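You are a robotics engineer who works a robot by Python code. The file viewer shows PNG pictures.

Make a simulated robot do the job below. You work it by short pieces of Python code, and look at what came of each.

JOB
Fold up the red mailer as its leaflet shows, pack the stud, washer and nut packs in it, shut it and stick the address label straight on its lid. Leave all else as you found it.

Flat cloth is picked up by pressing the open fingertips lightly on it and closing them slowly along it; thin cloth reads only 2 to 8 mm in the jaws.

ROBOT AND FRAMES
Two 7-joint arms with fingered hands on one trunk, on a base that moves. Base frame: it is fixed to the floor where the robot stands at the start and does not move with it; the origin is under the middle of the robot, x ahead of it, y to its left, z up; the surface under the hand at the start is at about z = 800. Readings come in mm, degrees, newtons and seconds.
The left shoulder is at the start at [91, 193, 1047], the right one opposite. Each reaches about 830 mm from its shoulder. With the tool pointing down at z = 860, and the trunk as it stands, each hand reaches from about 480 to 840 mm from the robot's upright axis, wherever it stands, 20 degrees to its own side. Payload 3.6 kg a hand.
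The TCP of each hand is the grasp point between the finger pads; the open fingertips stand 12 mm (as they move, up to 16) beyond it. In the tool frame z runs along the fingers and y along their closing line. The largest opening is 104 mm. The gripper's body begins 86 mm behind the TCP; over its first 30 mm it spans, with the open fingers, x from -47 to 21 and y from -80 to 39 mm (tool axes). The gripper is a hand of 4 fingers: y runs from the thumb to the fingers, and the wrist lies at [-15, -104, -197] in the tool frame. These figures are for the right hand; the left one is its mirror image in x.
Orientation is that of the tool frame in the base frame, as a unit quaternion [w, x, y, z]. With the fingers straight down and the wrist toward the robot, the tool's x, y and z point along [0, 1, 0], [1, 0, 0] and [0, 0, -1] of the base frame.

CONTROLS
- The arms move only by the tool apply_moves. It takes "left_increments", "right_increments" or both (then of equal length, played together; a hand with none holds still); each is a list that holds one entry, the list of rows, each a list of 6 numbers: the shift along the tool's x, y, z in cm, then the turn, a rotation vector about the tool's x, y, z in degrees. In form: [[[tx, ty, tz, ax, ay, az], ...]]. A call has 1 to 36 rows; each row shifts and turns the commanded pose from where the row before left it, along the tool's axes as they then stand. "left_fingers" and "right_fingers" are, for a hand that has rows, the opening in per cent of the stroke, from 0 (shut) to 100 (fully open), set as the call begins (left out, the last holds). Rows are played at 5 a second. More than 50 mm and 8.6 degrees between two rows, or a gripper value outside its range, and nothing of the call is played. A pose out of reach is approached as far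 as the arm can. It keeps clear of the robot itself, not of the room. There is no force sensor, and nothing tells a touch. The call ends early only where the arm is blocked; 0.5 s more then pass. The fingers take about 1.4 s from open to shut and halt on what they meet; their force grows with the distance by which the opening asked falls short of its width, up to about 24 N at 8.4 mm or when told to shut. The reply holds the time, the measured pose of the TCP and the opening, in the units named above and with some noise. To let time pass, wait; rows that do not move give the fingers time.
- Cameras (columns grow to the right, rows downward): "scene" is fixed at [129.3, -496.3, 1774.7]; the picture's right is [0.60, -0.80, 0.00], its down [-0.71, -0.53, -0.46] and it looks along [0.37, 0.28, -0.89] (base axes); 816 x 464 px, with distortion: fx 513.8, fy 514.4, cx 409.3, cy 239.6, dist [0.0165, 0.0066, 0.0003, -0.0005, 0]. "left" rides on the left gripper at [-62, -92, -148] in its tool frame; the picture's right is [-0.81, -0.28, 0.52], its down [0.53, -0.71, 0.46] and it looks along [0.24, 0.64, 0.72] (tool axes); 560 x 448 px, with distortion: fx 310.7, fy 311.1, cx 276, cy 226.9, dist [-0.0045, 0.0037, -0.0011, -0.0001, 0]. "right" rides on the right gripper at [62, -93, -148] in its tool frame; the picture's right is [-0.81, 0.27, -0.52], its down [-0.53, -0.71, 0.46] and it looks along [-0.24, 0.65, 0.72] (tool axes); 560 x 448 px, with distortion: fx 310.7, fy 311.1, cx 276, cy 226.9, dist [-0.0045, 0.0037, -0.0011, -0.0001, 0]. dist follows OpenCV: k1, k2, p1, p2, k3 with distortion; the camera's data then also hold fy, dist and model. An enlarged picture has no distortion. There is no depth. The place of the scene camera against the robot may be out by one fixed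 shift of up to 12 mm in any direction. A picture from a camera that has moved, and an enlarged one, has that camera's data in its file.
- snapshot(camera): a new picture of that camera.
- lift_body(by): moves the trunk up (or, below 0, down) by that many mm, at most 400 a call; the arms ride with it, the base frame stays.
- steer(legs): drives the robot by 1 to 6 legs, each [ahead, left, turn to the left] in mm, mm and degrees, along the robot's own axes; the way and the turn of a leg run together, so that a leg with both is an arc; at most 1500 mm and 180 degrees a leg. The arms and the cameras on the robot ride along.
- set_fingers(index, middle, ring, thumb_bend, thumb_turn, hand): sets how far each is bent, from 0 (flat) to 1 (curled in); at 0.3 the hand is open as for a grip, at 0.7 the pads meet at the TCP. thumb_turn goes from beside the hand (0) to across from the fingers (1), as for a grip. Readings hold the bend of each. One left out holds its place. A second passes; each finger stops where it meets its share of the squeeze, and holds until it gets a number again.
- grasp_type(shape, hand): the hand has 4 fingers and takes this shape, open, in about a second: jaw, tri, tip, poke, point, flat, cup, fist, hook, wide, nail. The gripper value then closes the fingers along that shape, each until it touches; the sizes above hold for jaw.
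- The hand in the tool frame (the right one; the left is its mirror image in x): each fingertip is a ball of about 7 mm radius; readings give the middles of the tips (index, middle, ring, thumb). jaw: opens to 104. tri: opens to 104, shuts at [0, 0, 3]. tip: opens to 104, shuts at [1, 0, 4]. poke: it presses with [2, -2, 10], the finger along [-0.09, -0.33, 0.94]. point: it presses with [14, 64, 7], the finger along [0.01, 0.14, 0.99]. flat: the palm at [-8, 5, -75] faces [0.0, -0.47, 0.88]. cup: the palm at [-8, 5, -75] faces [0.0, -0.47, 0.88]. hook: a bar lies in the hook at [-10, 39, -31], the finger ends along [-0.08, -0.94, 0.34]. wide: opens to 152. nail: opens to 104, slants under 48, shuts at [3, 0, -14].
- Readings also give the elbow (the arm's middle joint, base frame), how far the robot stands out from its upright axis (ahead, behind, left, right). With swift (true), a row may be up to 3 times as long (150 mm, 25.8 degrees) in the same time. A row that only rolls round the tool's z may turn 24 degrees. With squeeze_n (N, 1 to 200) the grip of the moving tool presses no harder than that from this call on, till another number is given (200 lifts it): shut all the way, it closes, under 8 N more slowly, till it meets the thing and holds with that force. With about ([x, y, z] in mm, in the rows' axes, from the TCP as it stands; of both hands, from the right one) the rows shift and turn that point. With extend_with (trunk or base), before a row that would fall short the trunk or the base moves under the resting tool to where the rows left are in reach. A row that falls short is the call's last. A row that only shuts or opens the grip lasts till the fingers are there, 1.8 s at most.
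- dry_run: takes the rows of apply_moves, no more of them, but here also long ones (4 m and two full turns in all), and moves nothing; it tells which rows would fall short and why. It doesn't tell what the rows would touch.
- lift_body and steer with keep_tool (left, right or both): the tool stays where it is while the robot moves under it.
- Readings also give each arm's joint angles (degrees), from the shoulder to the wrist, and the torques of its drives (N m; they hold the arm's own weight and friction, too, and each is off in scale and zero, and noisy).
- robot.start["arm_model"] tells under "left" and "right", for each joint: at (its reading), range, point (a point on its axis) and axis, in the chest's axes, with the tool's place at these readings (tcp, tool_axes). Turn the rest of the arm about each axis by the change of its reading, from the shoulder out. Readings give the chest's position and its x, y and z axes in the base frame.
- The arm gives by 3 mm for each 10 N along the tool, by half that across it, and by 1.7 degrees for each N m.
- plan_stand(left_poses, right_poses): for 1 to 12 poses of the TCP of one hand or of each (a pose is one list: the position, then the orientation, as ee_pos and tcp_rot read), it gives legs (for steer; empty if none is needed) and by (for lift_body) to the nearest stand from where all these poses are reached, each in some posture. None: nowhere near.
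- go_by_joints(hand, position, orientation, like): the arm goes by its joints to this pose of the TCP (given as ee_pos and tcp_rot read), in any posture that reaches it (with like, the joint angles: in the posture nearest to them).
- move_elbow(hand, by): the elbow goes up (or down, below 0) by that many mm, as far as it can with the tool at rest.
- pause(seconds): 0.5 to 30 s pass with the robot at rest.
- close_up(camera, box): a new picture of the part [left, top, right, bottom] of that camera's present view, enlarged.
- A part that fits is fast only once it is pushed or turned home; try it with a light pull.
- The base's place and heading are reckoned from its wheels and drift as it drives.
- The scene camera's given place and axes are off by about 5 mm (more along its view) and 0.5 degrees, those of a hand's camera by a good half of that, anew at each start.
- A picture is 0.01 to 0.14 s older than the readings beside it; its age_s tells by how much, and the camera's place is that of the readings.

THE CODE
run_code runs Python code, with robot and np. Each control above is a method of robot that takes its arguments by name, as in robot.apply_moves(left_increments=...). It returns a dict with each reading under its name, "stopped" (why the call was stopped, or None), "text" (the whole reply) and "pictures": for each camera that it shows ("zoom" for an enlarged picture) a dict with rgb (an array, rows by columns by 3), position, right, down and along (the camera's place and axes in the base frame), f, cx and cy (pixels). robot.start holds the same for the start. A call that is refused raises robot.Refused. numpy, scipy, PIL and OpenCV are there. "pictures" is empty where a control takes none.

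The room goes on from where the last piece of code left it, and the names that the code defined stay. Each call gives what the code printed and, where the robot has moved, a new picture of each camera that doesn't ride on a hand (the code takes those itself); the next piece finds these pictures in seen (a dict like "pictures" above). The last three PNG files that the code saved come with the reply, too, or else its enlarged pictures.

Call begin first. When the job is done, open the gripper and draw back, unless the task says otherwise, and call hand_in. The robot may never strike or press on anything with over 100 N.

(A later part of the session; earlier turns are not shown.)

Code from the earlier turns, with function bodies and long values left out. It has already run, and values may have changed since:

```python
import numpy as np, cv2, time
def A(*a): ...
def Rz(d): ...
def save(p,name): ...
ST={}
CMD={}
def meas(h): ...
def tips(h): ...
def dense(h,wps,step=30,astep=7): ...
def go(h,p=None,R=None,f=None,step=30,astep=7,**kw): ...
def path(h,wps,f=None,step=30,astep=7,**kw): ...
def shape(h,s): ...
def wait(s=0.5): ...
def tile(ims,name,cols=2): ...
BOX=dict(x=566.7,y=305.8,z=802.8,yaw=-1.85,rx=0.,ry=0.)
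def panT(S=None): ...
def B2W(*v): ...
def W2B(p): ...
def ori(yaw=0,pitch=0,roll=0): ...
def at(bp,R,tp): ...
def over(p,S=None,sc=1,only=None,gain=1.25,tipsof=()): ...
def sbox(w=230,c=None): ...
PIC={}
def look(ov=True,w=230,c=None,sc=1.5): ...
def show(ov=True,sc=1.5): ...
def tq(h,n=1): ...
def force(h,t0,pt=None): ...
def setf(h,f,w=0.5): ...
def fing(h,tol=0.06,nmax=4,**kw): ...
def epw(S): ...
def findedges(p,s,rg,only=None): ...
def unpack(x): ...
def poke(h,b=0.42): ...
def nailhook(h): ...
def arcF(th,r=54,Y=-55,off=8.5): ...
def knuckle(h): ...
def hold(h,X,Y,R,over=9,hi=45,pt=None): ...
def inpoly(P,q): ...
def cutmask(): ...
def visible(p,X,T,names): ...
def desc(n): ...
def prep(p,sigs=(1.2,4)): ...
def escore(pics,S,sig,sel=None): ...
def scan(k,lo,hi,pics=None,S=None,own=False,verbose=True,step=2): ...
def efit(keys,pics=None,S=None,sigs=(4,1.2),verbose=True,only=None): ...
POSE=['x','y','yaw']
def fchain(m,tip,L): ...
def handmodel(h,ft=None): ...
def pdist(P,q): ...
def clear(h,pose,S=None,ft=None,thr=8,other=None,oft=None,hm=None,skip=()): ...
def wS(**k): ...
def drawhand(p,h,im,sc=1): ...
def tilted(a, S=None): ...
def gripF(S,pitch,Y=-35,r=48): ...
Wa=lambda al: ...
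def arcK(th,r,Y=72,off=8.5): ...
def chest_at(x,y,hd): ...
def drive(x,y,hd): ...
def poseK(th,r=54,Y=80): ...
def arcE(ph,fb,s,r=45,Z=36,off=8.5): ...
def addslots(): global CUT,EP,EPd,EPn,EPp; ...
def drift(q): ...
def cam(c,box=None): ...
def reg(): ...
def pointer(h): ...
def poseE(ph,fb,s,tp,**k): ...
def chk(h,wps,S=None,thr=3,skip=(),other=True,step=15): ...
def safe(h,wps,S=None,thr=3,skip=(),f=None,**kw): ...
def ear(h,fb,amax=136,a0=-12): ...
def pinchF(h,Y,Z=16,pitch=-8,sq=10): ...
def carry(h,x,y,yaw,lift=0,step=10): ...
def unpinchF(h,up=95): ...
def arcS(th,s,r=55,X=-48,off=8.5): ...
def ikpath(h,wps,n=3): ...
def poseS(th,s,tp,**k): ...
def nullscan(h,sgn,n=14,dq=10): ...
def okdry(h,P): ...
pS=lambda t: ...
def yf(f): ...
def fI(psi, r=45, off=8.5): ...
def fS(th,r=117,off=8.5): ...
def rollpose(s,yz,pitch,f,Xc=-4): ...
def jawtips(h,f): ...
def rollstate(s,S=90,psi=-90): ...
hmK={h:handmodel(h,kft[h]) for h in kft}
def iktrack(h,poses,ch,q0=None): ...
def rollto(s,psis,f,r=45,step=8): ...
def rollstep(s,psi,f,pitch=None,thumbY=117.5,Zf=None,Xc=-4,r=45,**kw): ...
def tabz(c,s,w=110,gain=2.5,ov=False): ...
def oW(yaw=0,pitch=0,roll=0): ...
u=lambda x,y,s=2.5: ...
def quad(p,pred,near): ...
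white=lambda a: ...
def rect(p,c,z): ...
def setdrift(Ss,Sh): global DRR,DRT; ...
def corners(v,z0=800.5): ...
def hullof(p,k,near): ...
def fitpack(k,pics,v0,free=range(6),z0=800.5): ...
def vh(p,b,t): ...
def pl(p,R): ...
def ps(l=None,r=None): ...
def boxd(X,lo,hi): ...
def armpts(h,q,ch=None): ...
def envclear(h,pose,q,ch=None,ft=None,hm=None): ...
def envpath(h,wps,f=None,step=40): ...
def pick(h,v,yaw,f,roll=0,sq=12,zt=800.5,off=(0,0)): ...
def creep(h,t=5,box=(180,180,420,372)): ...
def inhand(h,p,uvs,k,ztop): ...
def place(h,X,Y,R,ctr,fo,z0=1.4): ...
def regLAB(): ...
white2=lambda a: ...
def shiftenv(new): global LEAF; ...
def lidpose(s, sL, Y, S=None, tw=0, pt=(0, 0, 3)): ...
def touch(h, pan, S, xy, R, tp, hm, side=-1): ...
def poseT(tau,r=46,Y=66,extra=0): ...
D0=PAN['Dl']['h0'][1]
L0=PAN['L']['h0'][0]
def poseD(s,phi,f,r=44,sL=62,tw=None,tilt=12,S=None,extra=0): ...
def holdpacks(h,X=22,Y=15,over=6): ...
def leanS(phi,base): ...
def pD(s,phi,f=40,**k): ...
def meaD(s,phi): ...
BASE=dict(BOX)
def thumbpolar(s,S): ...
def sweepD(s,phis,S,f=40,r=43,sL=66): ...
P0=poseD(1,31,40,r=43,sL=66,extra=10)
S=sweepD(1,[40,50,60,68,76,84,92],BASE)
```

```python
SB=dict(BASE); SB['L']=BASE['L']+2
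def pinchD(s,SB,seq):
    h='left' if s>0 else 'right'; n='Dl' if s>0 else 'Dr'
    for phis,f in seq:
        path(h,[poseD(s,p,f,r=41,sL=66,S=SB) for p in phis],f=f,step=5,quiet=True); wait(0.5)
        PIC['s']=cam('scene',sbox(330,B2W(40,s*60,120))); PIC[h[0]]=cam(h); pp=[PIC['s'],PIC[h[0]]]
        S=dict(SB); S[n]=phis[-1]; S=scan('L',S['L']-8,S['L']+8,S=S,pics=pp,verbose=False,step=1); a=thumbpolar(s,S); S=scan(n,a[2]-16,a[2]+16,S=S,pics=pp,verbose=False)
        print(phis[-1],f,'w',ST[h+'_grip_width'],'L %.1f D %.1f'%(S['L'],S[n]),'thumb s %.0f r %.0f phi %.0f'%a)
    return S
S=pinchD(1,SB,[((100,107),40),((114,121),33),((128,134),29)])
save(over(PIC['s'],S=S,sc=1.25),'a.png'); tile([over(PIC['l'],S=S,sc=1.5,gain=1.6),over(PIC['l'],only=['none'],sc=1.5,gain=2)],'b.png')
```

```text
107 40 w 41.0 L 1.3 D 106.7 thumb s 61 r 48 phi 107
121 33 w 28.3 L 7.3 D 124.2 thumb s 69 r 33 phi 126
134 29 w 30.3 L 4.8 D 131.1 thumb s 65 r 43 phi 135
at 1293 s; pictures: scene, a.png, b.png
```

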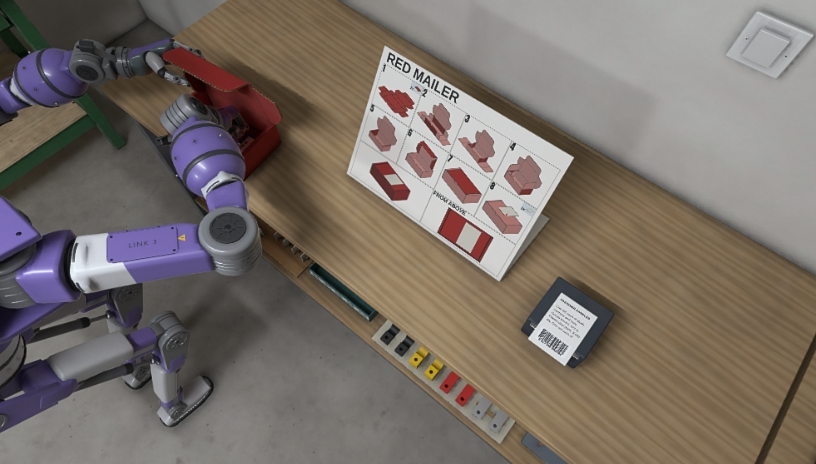

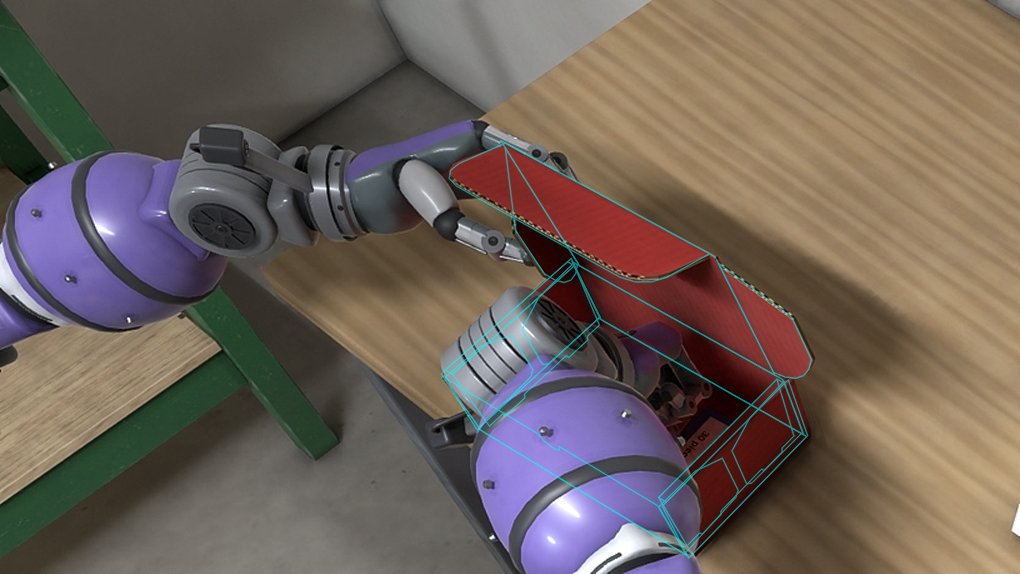

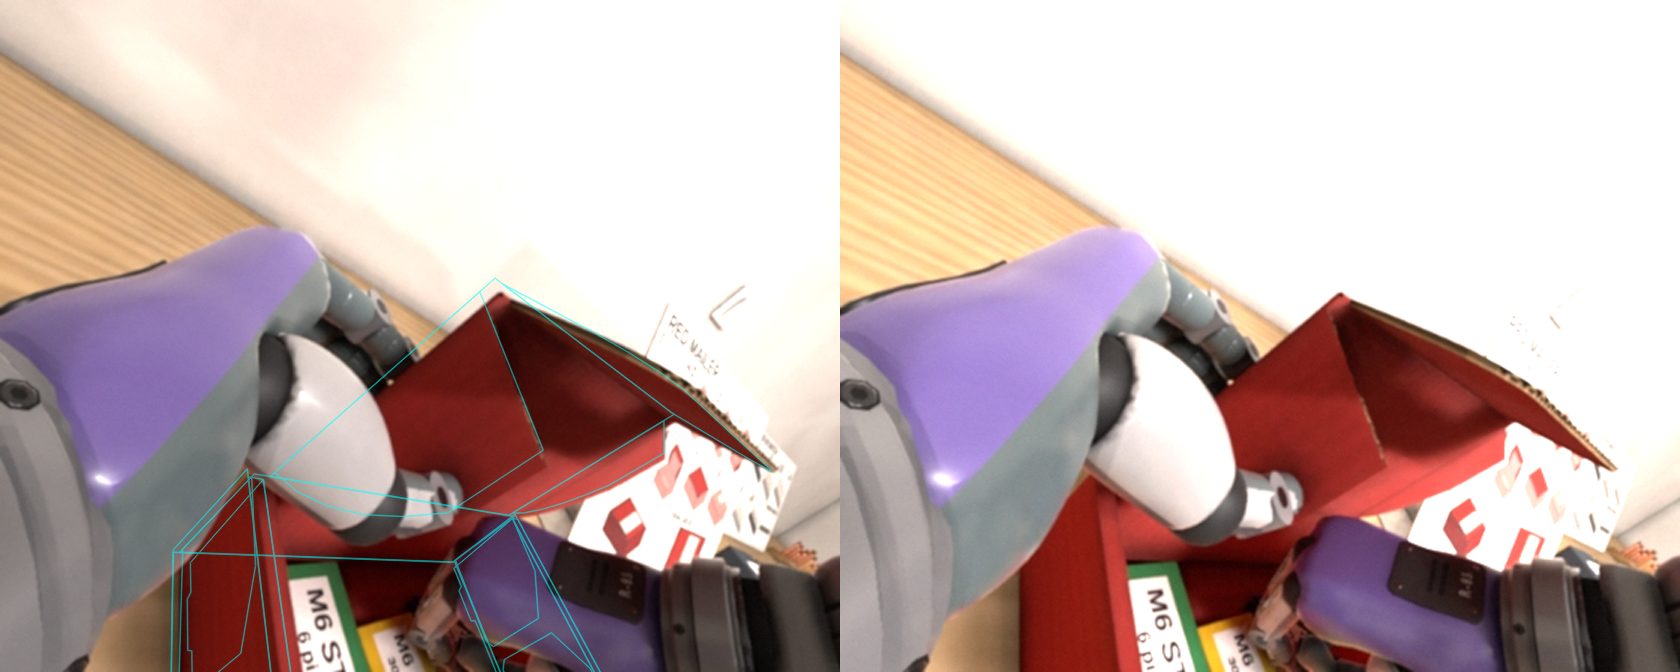

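```python
S=pinchD(1,SB,[((138,141),25)])
path('left',[poseD(1,p,38,r=41,sL=66,S=SB) for p in(130,115,100)]+[poseD(1,90,38,r=41,sL=66,S=SB,extra=15)],f=38,step=8)
path('left',[(CMD['left'][0]+Rz(BOX['yaw'])@A(-25,70,20),None)],step=20)
look(w=330,c=B2W(40,60,120)); S=dict(BASE,Dl=95); S=scan('L',-5,12,S=S); S=scan('Dl',75,115,S=S); S=efit(POSE+['K','L','Dl','T'],S=S); BOX.update(S); show()
```

```text
141 25 w 24.3 L 5.0 D 141.1 thumb s 66 r 40 phi 142
left: p=[486.4 466.4 931.9] err=[-0.64 -1.3  -0.52] aerr=0.5 w=39.4 q=[ 69.  56. -38. 113.  84. -19.  59.] t=1296.5
left: p=[452.5 532.6 953.7] err=[-1.6  -1.74  1.28] aerr=0.3 w=39.7 q=[ 55.  66. -21. 117. 112. -21.  36.] t=1297.8
scan L 3.0 score 68 median 28
scan Dl 102.0 score 12 median 7
efit {'x': 452.3, 'y': 340.5, 'yaw': 6.8, 'K': 89.5, 'L': 2.8, 'Dl': 100.6, 'T': 71.2} score 94
at 1298 s; pictures: scene, a.png, b.png
```

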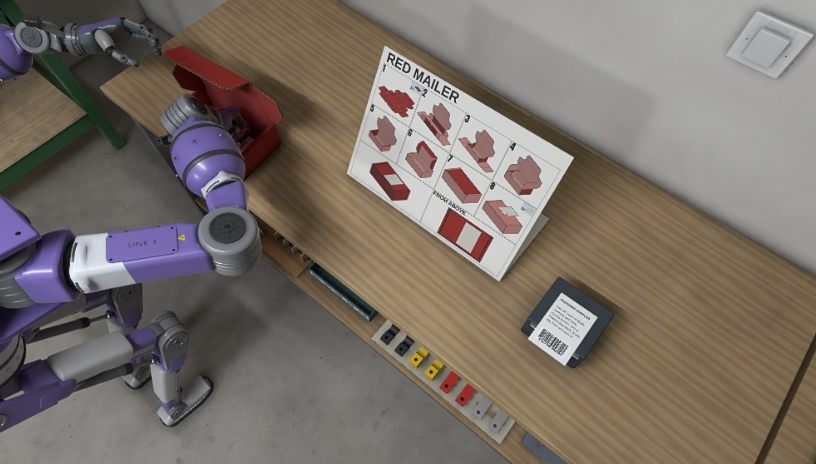

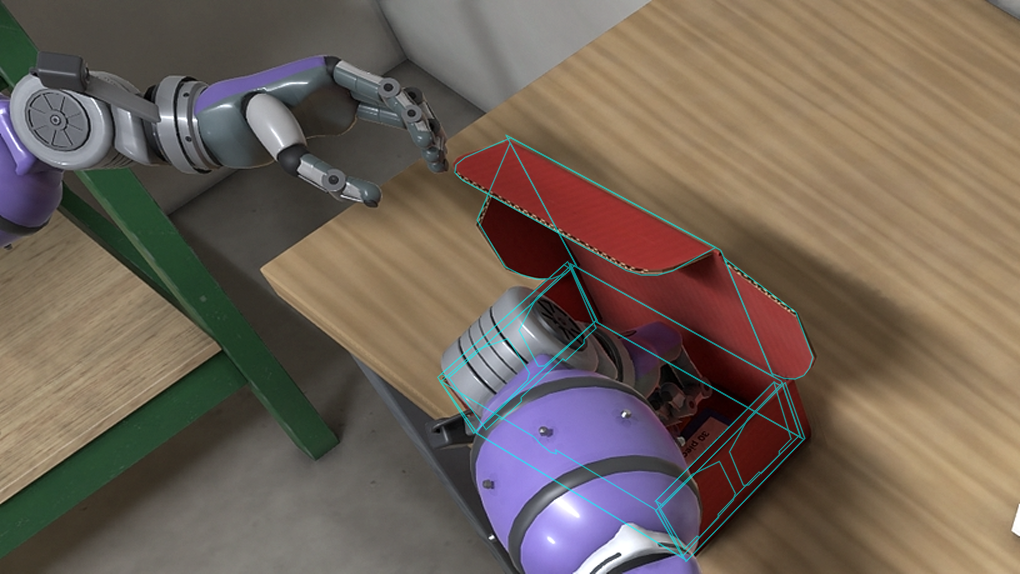

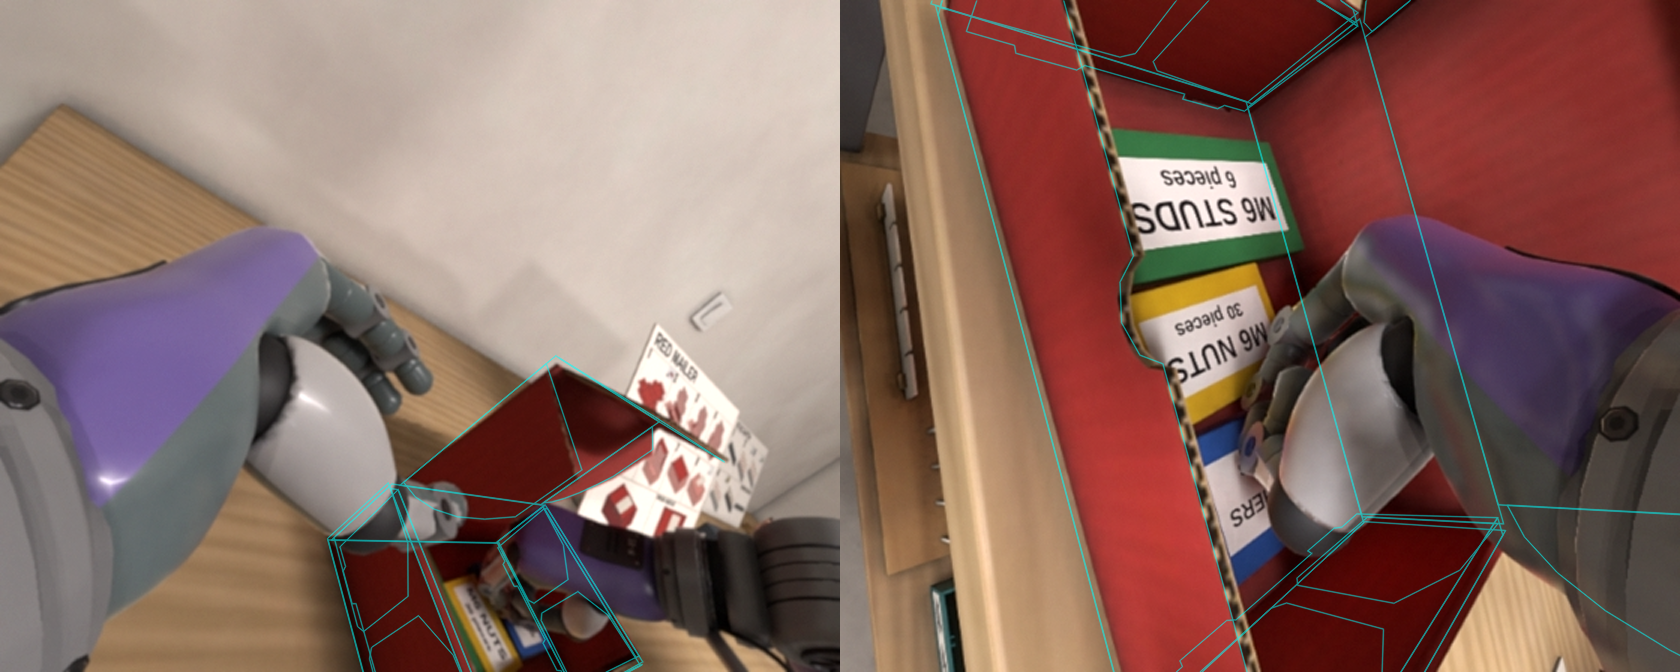

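```python
BOX.update(x=455.8,y=341.1,yaw=6.6,K=90,L=3.5,T=67,Dl=98)
def unhold(h,X=22,Y=15):
    s=1 if h=='left' else -1; R=CMD[h][1]; KQ=A(-3*s,35,-28)
    go(h,CMD[h][0]+A(0,0,25),step=8,quiet=True)
    safe(h,[at([X-8,s*Y,70],R,KQ),at([-15,s*Y,112],R,KQ),at([-45,s*40,170],R,KQ),(B2W(-75,s*160,215),ori(-s*50,0))],thr=1,skip=('B','table'),step=20)
unhold('right')
safe('left',[(B2W(-45,195,190),ori(-70,-10,40)),(B2W(-70,180,215),ori(-55,0))],thr=8)
shape('right','jaw'); knuckle('left'); fing('left',index=1.0); setf('right',40,1.0)
drive(-85,300,3)
look(w=330,c=B2W(40,0,120)); reg(); BOX.update(efit(POSE+['F','K','L','T','Dl'])); PIC['s']=cam('scene',sbox(330,B2W(40,0,120))); show()
```

```text
right: p=[ 400.   173.7 1017.6] err=[0.31 0.16 0.  ] aerr=0.3 w=9.0 q=[127.  65. -60. 108. 108. -83.  -9.] t=1302.3
Traceback (most recent call last):
  File "code173", line 7, in <module>
    safe('left',[(B2W(-45,195,190),ori(-70,-10,40)),(B2W(-70,180,215),ori(-55,0))],thr=8)
    ~~~~^^^^^^^^^^^^^^^^^^^^^^^^^^^^^^^^^^^^^^^^^^^^^^^^^^^^^^^^^^^^^^^^^^^^^^^^^^^^^^^^^
  File "code75", line 11, in safe
    return path(h,wps,f=f,**kw)
Short: DRY: left hand would fall short: row 18 (row 18: joint 4 at its end (1 is at the shoulder); short by 4.0 mm and 5.0 degrees; another posture of the arm reaches the last pose; with extend_with the robot looks for a place from which the rows are in reach)
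left fingertips at the last pose, as now bent (base frame): [[379.0, 486.0, 1013.0], [391.0, 497.0, 1013.0], [405.0, 508.0, 1016.0], [347.0, 531.0, 1014.0]]
at 1302 s; pictures: scene
```

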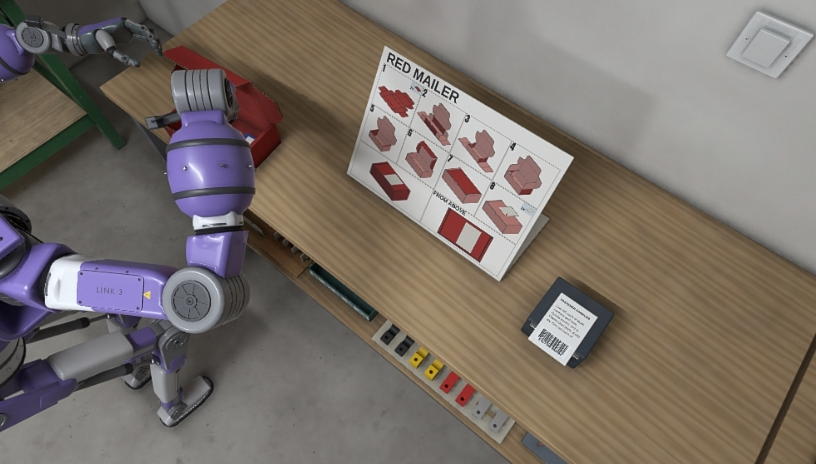

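```python
W=[(B2W(-25,215,215),ori(-60,0))]; ikpath('left',W,n=4)
safe('left',W,thr=8)
shape('right','jaw'); knuckle('left'); fing('left',index=1.0); setf('right',40,1.0)
print(chk('left',[(CMD['left'][0]+A(-25,-80,0),None)],thr=15,other=False))
drive(-95,300,3)
look(w=330,c=B2W(40,0,120)); reg(); BOX.update(efit(POSE+['F','K','L','T','Dl'])); PIC['s']=cam('scene',sbox(330,B2W(40,0,120))); show()
```

```text
[ 67.  66. -21. 114. 110. -42.  27.] 0 0 elbow [106. 855. 947.] wrist [ 354.  733. 1035.]
[ 84.  63. -27. 111. 105. -62.  19.] 0 0 elbow [144. 846. 967.] wrist [ 367.  722. 1104.]
[ 99.  58. -32. 110. 100. -80.  11.] 0 0 elbow [183. 830. 992.] wrist [ 368.  690. 1166.]
[112.  52. -38. 111.  95. -94.   3.] 0 0 elbow [ 216.  810. 1023.] wrist [ 356.  645. 1215.]
left: p=[ 406.1  549.9 1015.9] err=[-0.15 -1.9  -1.7 ] aerr=0.2 w=39.7 q=[111.  52. -38. 111.  94. -94.   3.] t=1306.1
left [[-3.8, -13.1, -18.3], [10.3, -7.3, -57.5], [25.2, -8.6, -63.1], [-5.3, -2.4, -40.7]] [0.82, 1.0, 1.0, 1.0, 1.0]
{}
drive None [] [-92.7, 295.9, 3.2] [545.0, 288.0, 506.0, 538.0]
efit {'x': 454.6, 'y': 340.5, 'yaw': 5.8} score 60
efit {'x': 454.6, 'y': 337.3, 'yaw': 6.6} score 109
efit {'x': 456.4, 'y': 339.5, 'yaw': 6.4, 'F': 88.2, 'K': 90.7, 'L': 4.3, 'T': 63.6, 'Dl': 101.1} score 181
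at 1322 s; pictures: scene, a.png, b.png
```

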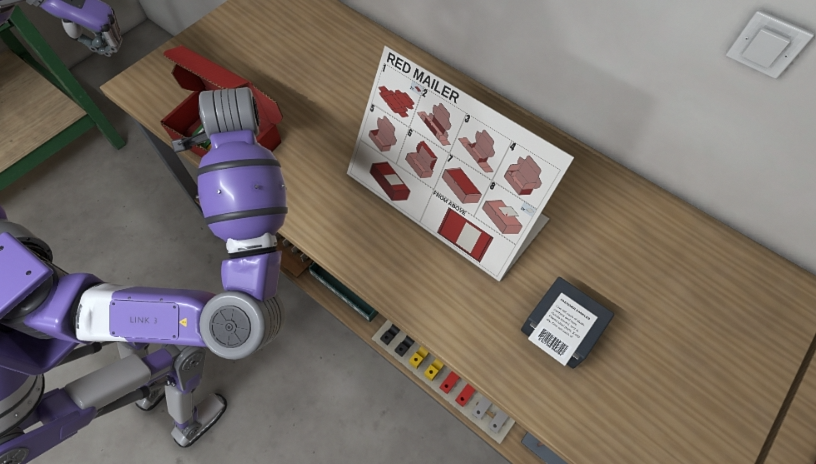

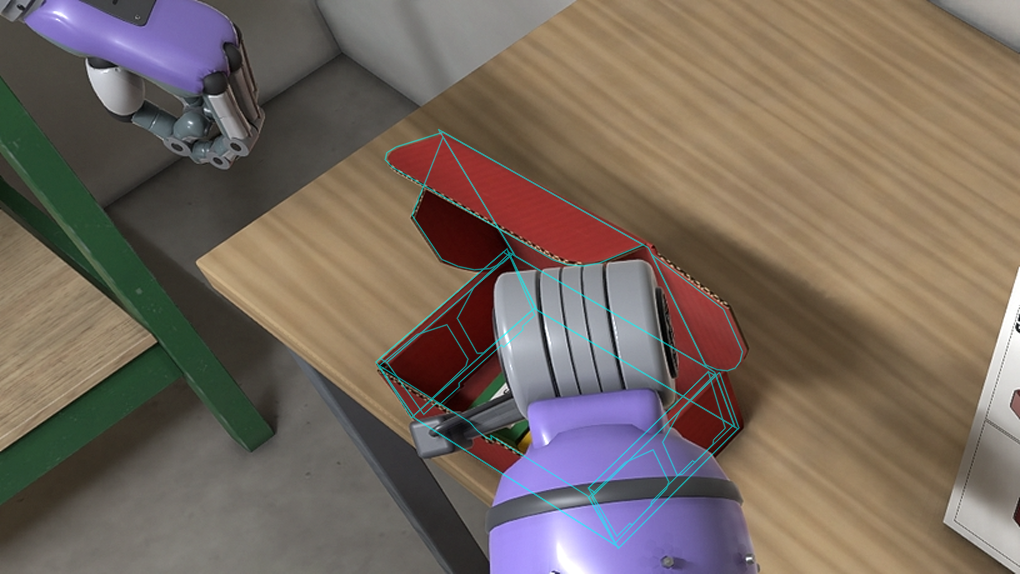

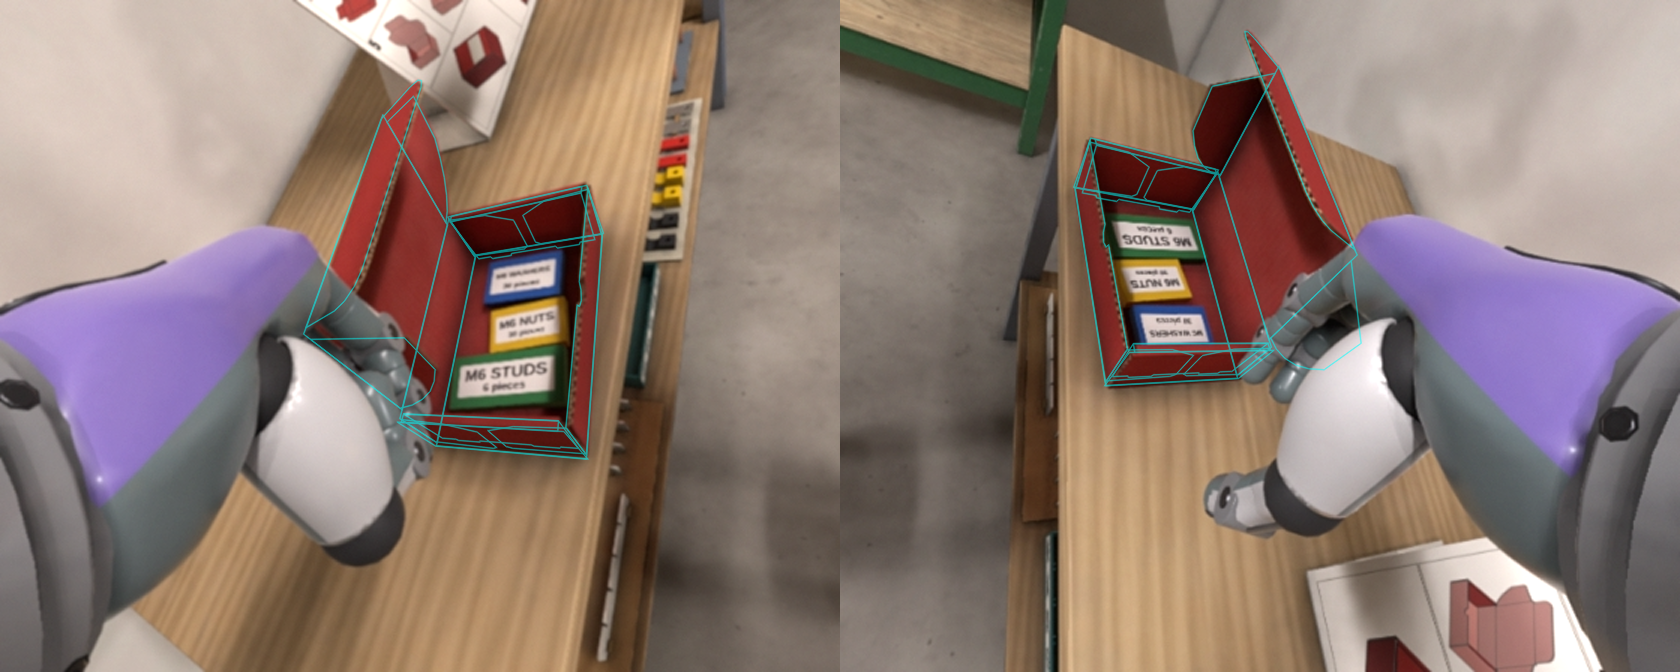

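```python
hmK['left']=handmodel('left'); res=[]
for X in(10,18,25):
  for Y in(-10,0,10):
    for yw in(25,35,45):
      for rl in(10,17,24):
        P=at([X,Y,24],ori(-yw,6,rl),A(-3,35,-28))
        c=clear('left',P,wS(L=18),hm=hmK['left'],thr=20,skip=('B','table')); res.append((min(list(c.values())+[20]),X,Y,yw,rl))
res.sort(reverse=True); print(res[:10])
BASE=dict(BOX)
for phi,f in((0,40),(45,40),(90,40),(135,28)):
    P=poseD(-1,phi,f,r=43,sL=66); print(phi,P[1][:,2].round(2),clear('right',P,wS(Dr=phi),ft=jawtips('right',f),thr=25,skip=('Dr','L','T')))
P0=poseD(-1,0,40,r=44,sL=66,extra=10); Pm=lidpose(-1,110,215); Pm=(Pm[0]+Rz(BOX['yaw'])@A(-45,0,0),Pm[1])
WR=[Pm,(P0[0]+Rz(BOX['yaw'])@A(0,-45,0),P0[1]),P0]; ikpath('right',WR,n=3); print(okdry('right',dense('right',WR+[poseD(-1,p,40) for p in(30,60,90,135)]))); chk('right',WR,thr=30)
```

```text
[(6.9, 25, 10, 25, 24), (6.9, 25, 0, 25, 24), (6.9, 25, -10, 25, 24), (5.3, 18, 10, 45, 24), (5.3, 18, 0, 45, 24), (5.3, 18, -10, 45, 24), (4.8, 25, 10, 35, 24), (4.8, 25, 0, 35, 24), (4.8, 25, -10, 35, 24), (3.6, 18, 10, 35, 24)]
0 [-0.49  0.84 -0.24] {'leaf:wrist': -3.0, 'leaf:flange': 11.3}
45 [-0.32  0.92 -0.23] {}
90 [-0.13  0.97 -0.21] {}
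135 [-0.09  0.97 -0.21] {}
[115.  68. -59.  96. 124. -69.  -6.] 0 0 elbow [ 161. -162. 1039.] wrist [ 406.  -52. 1146.]
[100.  69. -57.  91. 145. -54.  -6.] 0 0 elbow [ 147. -167. 1007.] wrist [ 423.  -91. 1050.]
[ 76.  65. -42.  92. 163. -39.  -4.] 0 0 elbow [ 132. -159.  951.] wrist [412. -83. 953.]
[ 88.  55. -49.  75. 154. -53.  -2.] 0 0 elbow [ 186. -124.  947.] wrist [472. -76. 955.]
[ 99.  43. -53.  53. 148. -69.  -5.] 0 0 elbow [242. -73. 957.] wrist [532. -64. 959.]
[111.  26. -55.  21. 141. -88. -15.] 10 1 elbow [297.  10. 994.] wrist [580. -43. 966.]
[113.  21. -56.  13. 140. -89. -17.] 3 1 elbow [ 305.   33. 1002.] wrist [585. -30. 964.]
[114.  19. -56.  11. 140. -89. -17.] 0 0 elbow [ 308.   44. 1005.] wrist [588. -16. 963.]
[110.  23. -55.  24. 140. -83. -13.] 0 0 elbow [300.  24. 988.] wrist [587.  -1. 963.]
right hand would fall short: row 19 (row 19: the arm is stretched; short by 7.0 mm and 1.0 degrees; another posture of the arm reaches the last pose; 
chk right 28 {'leaf:palm': (-1.3, 24), 'leaf:ring1': (28.2, 21), 'leaf:flange': (-3.2, 24), 'leaf:wrist': (-14.8, 24), 'Dr:thumb2': (9.2, 27), 'leaf:thumb0': (28.4, 24), 'Dr:thumb1': (12.1, 27)}
at 1322 s; pictures: scene
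```

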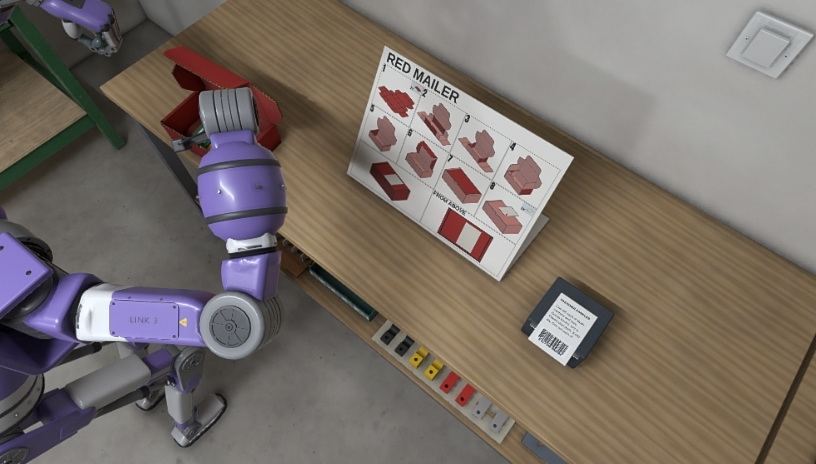

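```python
_poseD=poseD
def poseD(s,phi,f,**k):
    if s<0: k.setdefault('tw',0)
    return _poseD(s,phi,f,**k)
P0=poseD(-1,0,40,r=44,sL=66,extra=20)
WR=[Pm,(P0[0]+Rz(BOX['yaw'])@A(0,-32,0),P0[1]),P0]
print(okdry('right',dense('right',WR+[poseD(-1,p,40) for p in(30,60,90,135)]))); chk('right',WR,thr=30)
safe('right',WR[:1],thr=15)
def holdpacks(h,X=22,Y=15,yw=42,rl=17,Fz=18):
    s=1 if h=='left' else -1; R=ori(-s*yw,6,s*rl); KQ=A(-3*s,35,-28)
    W=[at([-45,s*30,175],R,KQ),at([-10,s*Y,115],R,KQ),at([X,s*Y,70],R,KQ),at([X,s*Y,32],R,KQ)]
    safe(h,W,thr=3,skip=('B','table'),step=20,quiet=True); t0=tq(h)
    for z in(26,23,20,17,15,13,11,9,7):
        go(h,*at([X,s*Y,z],R,KQ),quiet=True); F=force(h,t0)
        if F[2]>Fz: break
    print('hold',h,z,F.round(1),W2B(meas(h)[0]+meas(h)[1]@KQ).round(1)); return W
WH=holdpacks('left',X=20,Y=-2,yw=35,rl=22)
safe('right',WR[1:],thr=4,step=20)
look(w=330,c=B2W(40,-60,120)); BOX.update(efit(POSE+['K','L','T'])); show()
```

```text
every row is in reach
chk right 29 {'leaf:palm': (8.0, 25), 'Dr:thumb2': (14.9, 28), 'leaf:ring1': (20.5, 24), 'leaf:middle1': (25.0, 24), 'Dr:thumb1': (12.9, 28)}
right: p=[489.1 125.1 977.7] err=[-2.71  0.96  0.68] aerr=0.1 w=41.8 q=[ 71.  63. -35.  92. 157. -40.   0.] t=1326.4
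hold left 13 [ 0.   1.2 21.7] [20.5 -2.1 26.6]
right: p=[585.7 209.8 938.6] err=[-3.21  0.14 -0.22] aerr=0.3 w=41.9 q=[ 90.  42. -45.  72. 129. -41.  11.] t=1335.9
efit {'x': 455.9, 'y': 336.0, 'yaw': 7.0, 'K': 90.3, 'L': 4.7, 'T': 63.2} score 103
at 1336 s; pictures: scene, a.png, b.png
```

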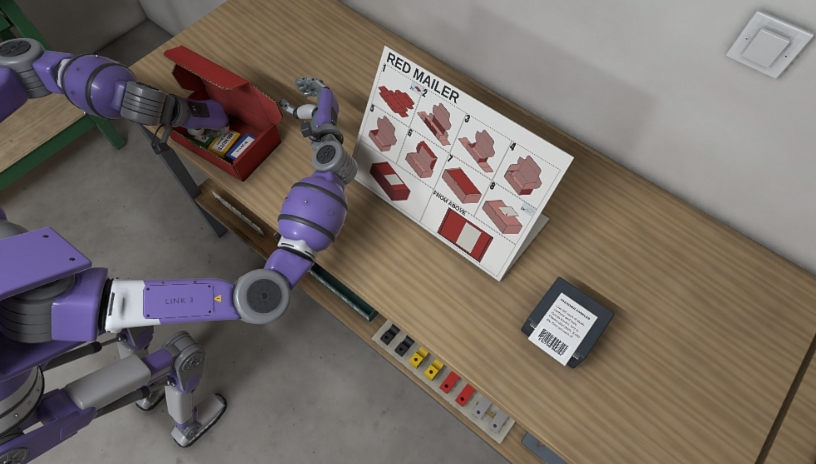

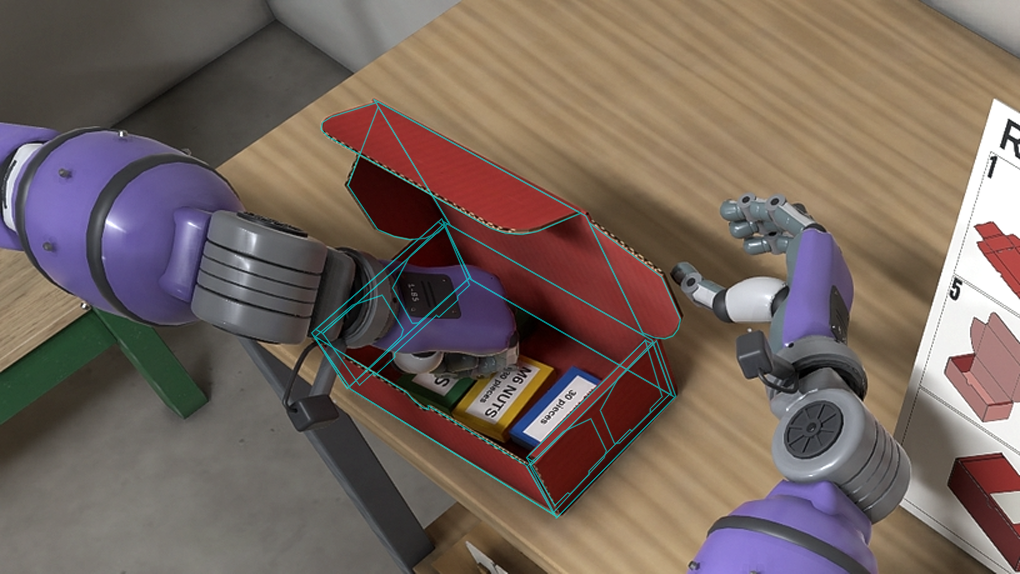

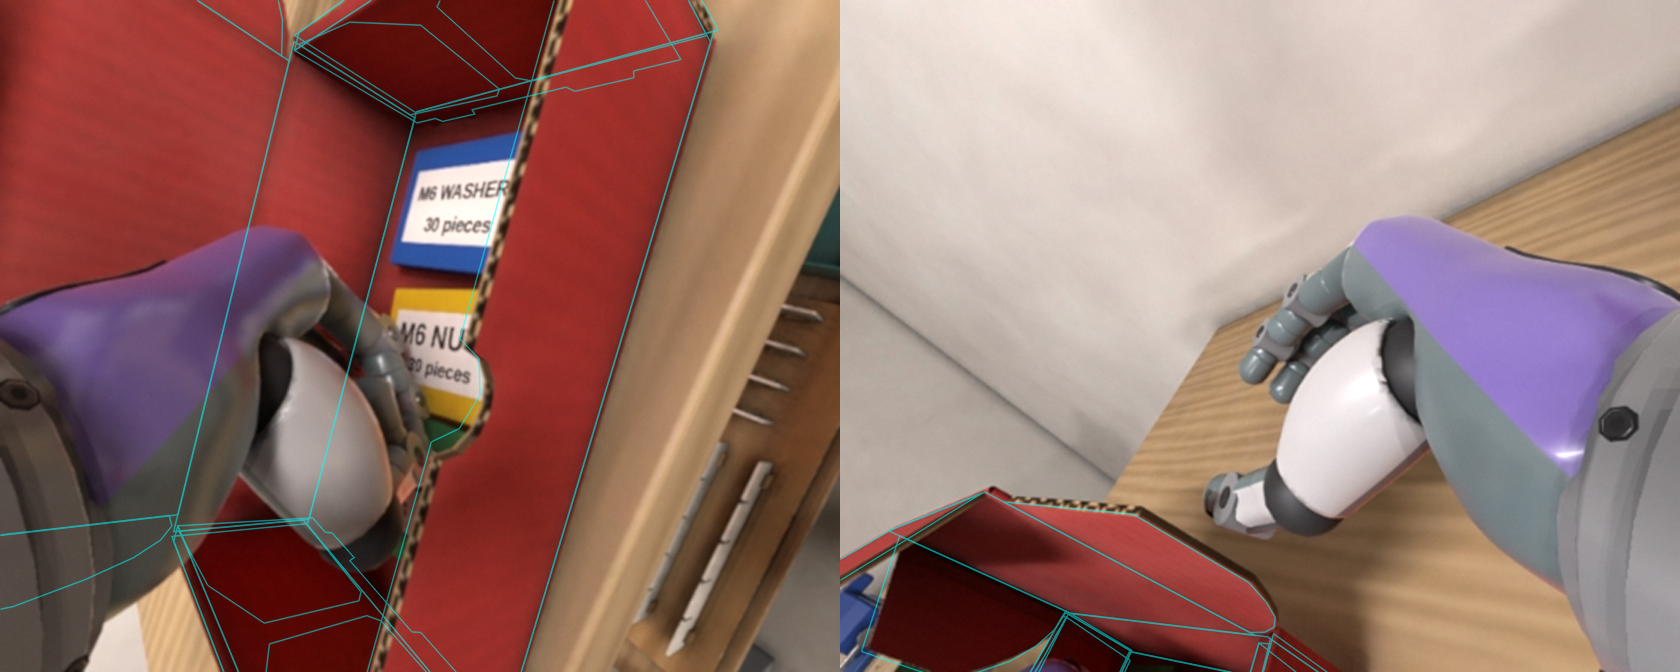

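```python
BASE=dict(BOX)
go('right',*poseD(-1,0,40,r=44,sL=66,extra=4),step=8,quiet=True)
S=sweepD(-1,[8,17,26,35,44,52,60,68,76,84,92],BASE,r=45,sL=66)
look(w=330,c=B2W(40,-60,120)); save(over(PIC['s'],S=S,sc=1.25),'a.png'); tile([over(PIC['l'],S=S,sc=1.5),over(PIC['r'],S=S,sc=1.5)],'b.png')
```

```text
cmd 8 L 8.5 thumb s 67 r 45 phi 4
cmd 17 L 12.2 thumb s 66 r 45 phi 14
cmd 26 L 16.7 thumb s 67 r 45 phi 19
cmd 35 L 18.0 thumb s 67 r 44 phi 33
cmd 44 L 19.2 thumb s 67 r 45 phi 42
cmd 52 L 21.7 thumb s 68 r 44 phi 48
cmd 60 L 22.5 thumb s 67 r 49 phi 63
cmd 68 L 15.0 thumb s 61 r 56 phi 72
stop
at 1344 s; pictures: scene, a.png, b.png
```

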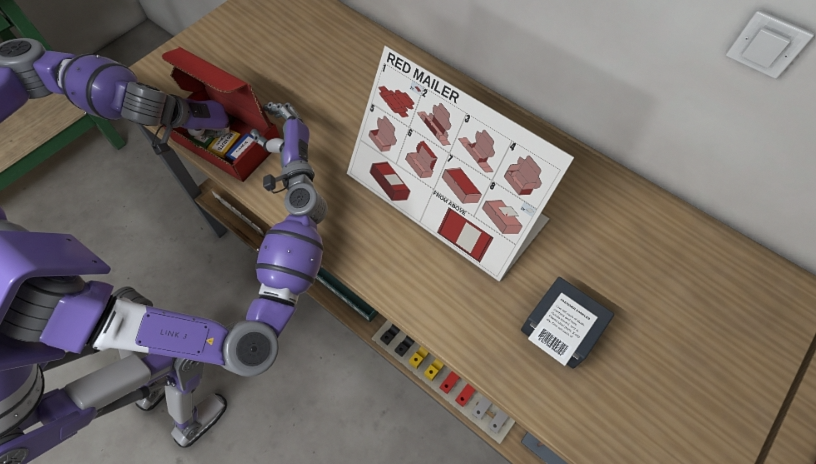

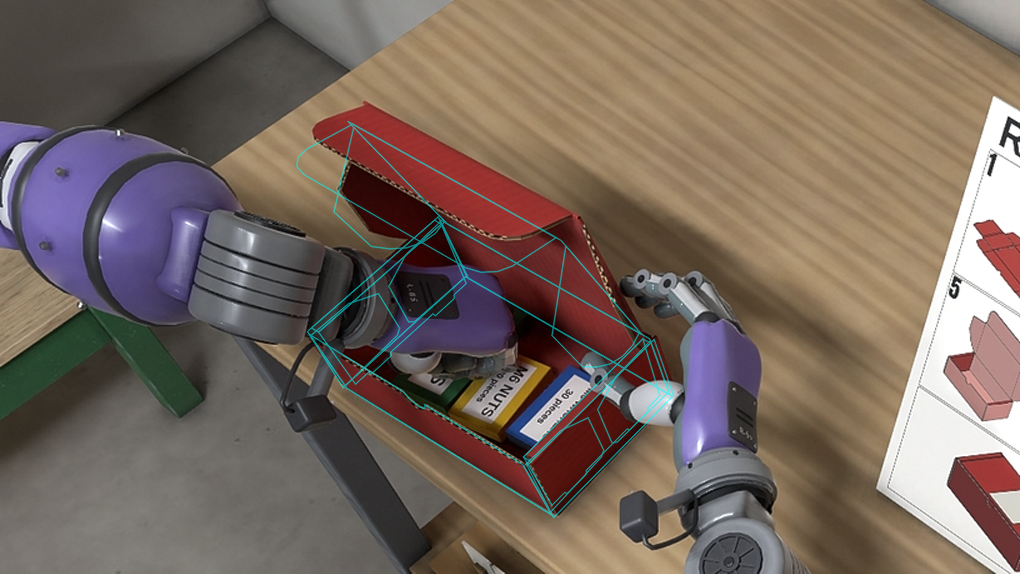

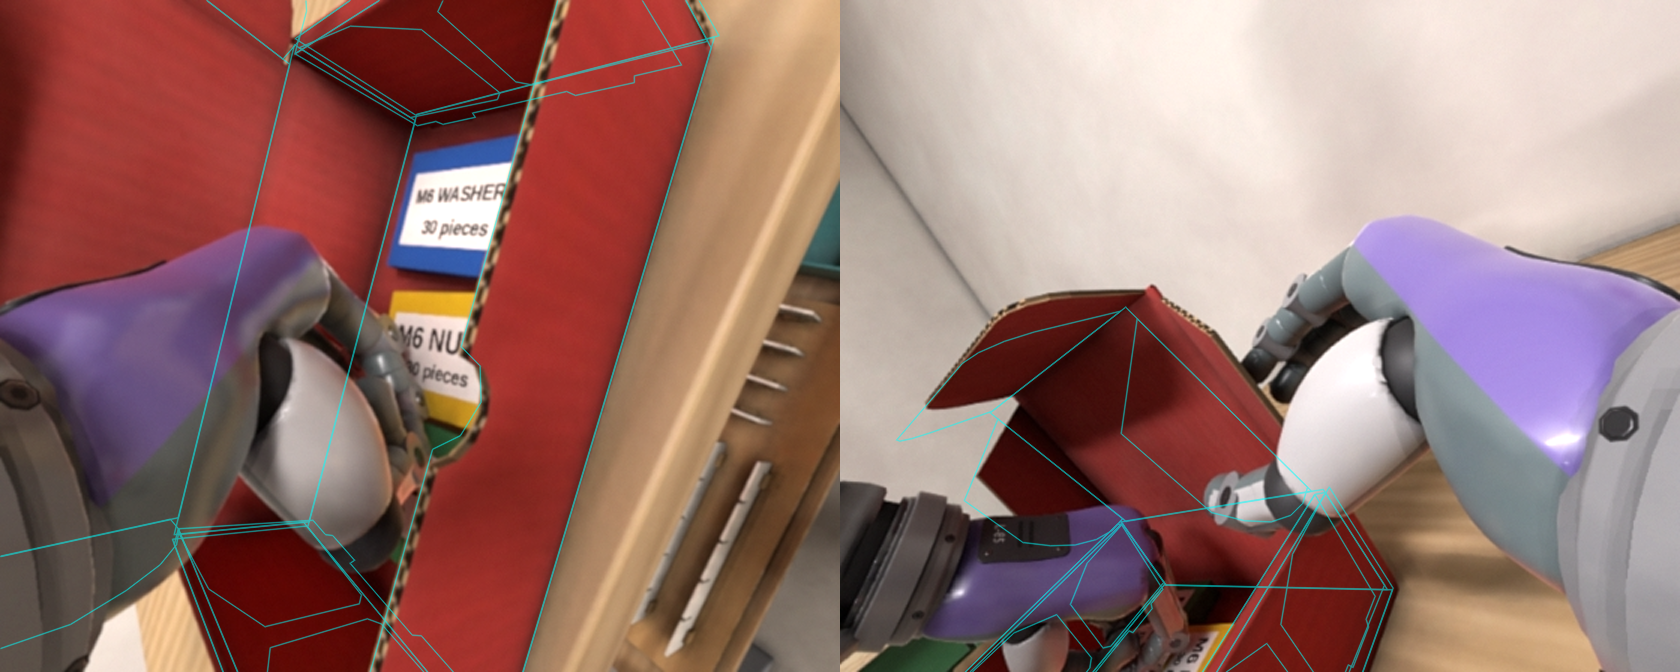

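```python
S=dict(BASE); S=scan('L',-5,20,S=S); S=scan('Dr',15,60,S=S); S=efit(POSE+['K','L','Dr','T'],S=S); BOX.update(S)
safe('right',[(CMD['right'][0]+Rz(BOX['yaw'])@A(3,-50,5),None)],thr=1,step=15)
BASE=dict(BOX)
P0=poseD(-1,BOX['Dr'],40,r=42,sL=68,extra=12)
safe('right',[(P0[0]+Rz(BOX['yaw'])@A(0,-35,0),P0[1]),P0],thr=2,step=20)
S=sweepD(-1,[42,51,60,68,76,84,92],BASE,r=41,sL=68)
look(w=330,c=B2W(40,-60,120)); save(over(PIC['s'],S=S,sc=1.25),'a.png'); tile([over(PIC['l'],S=S,sc=1.5),over(PIC['r'],S=S,sc=1.5)],'b.png')
```

```text
scan L 7.0 score 57 median 19
scan Dr 36.0 score 24 median 9
efit {'x': 456.8, 'y': 337.6, 'yaw': 7.3, 'K': 89.3, 'L': 8.4, 'Dr': 36.9, 'T': 64.9} score 134
right: p=[509.5 166.2 929.6] err=[-2.11 -0.7  -0.56] aerr=0.2 w=41.9 q=[ 66.  48. -24.  89. 138. -41. -14.] t=1345.8
right: p=[549.7 203.8 937.8] err=[-2.98  0.89 -0.35] aerr=0.3 w=41.9 q=[ 83.  47. -41.  83. 129. -38.  10.] t=1347.1
cmd 42 L 8.9 thumb s 66 r 43 phi 43
cmd 51 L 10.7 thumb s 68 r 42 phi 50
cmd 60 L 13.9 thumb s 71 r 39 phi 57
cmd 68 L 16.9 thumb s 71 r 41 phi 65
cmd 76 L 17.7 thumb s 70 r 44 phi 77
cmd 84 L 15.2 thumb s 67 r 50 phi 86
cmd 92 L 12.4 thumb s 67 r 47 phi 91
at 1352 s; pictures: scene, a.png, b.png
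```

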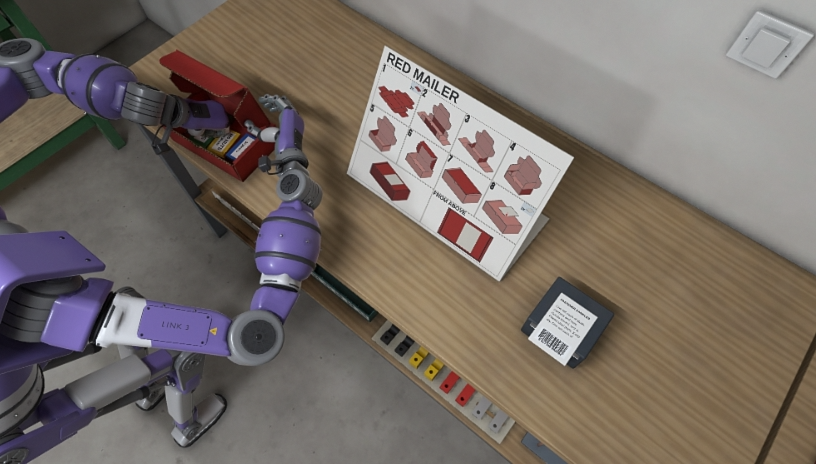

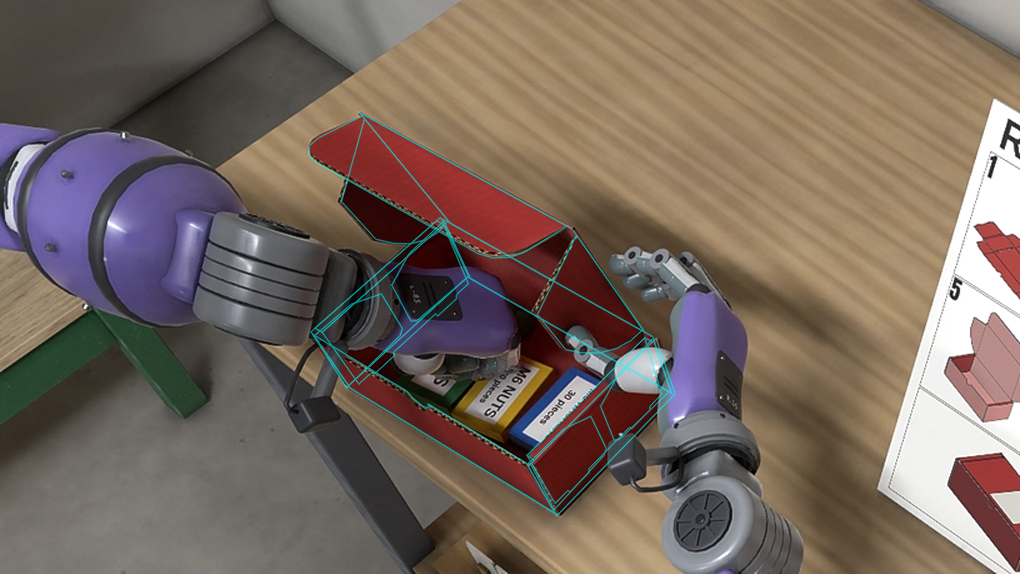

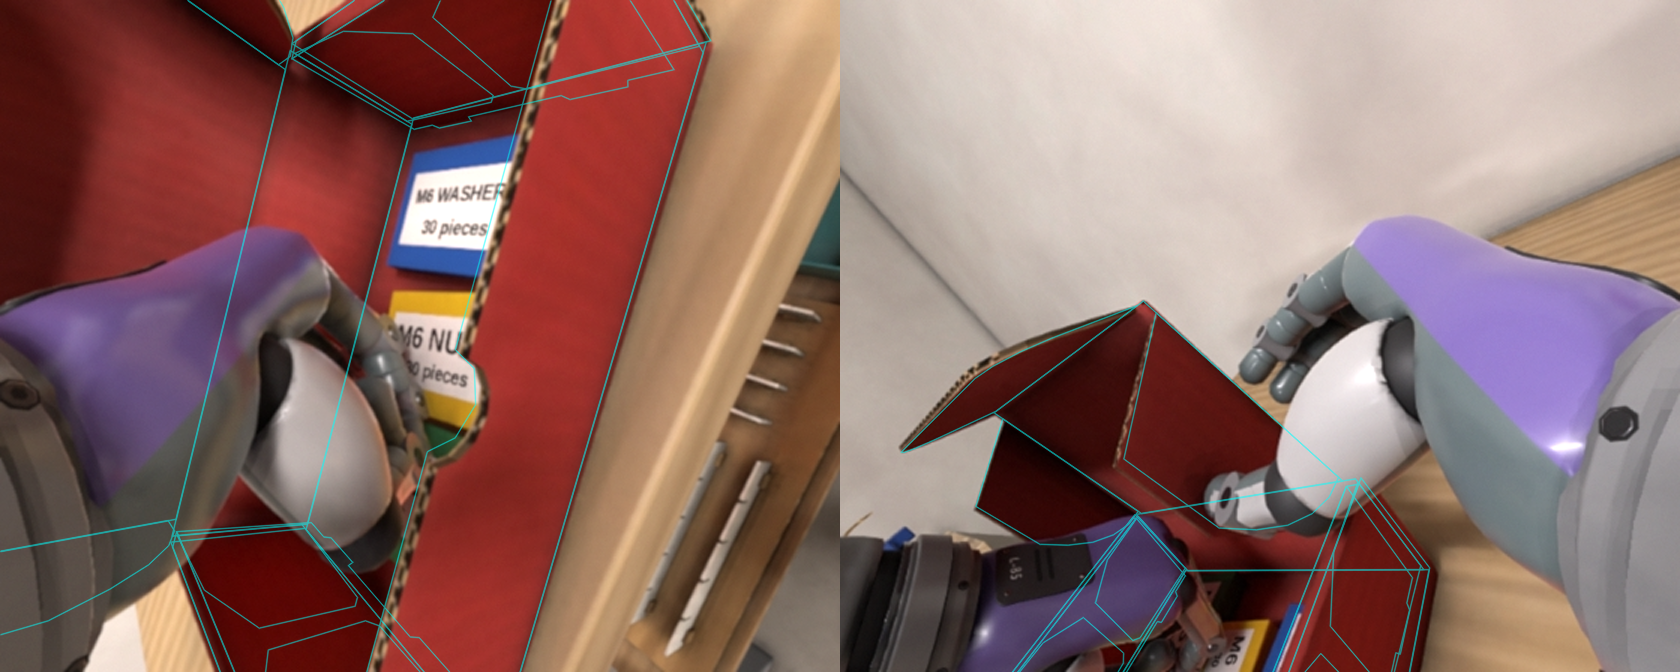

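```python
SB=dict(BASE); SB['L']=BASE['L']-0.5
S=pinchD(-1,SB,[((99,107),40),((114,121),34),((128,134),29)])
save(over(PIC['s'],S=S,sc=1.25),'a.png'); tile([over(PIC['r'],S=S,sc=1.5,gain=1.6),over(PIC['r'],only=['none'],sc=1.5,gain=2)],'b.png')
```

```text
107 40 w 42.1 L 6.7 D 109.7 thumb s 65 r 45 phi 106
121 34 w 31.4 L 10.4 D 126.3 thumb s 66 r 37 phi 121
134 29 w 28.2 L 9.4 D 149.2 thumb s 65 r 41 phi 132
at 1357 s; pictures: scene, a.png, b.png
```

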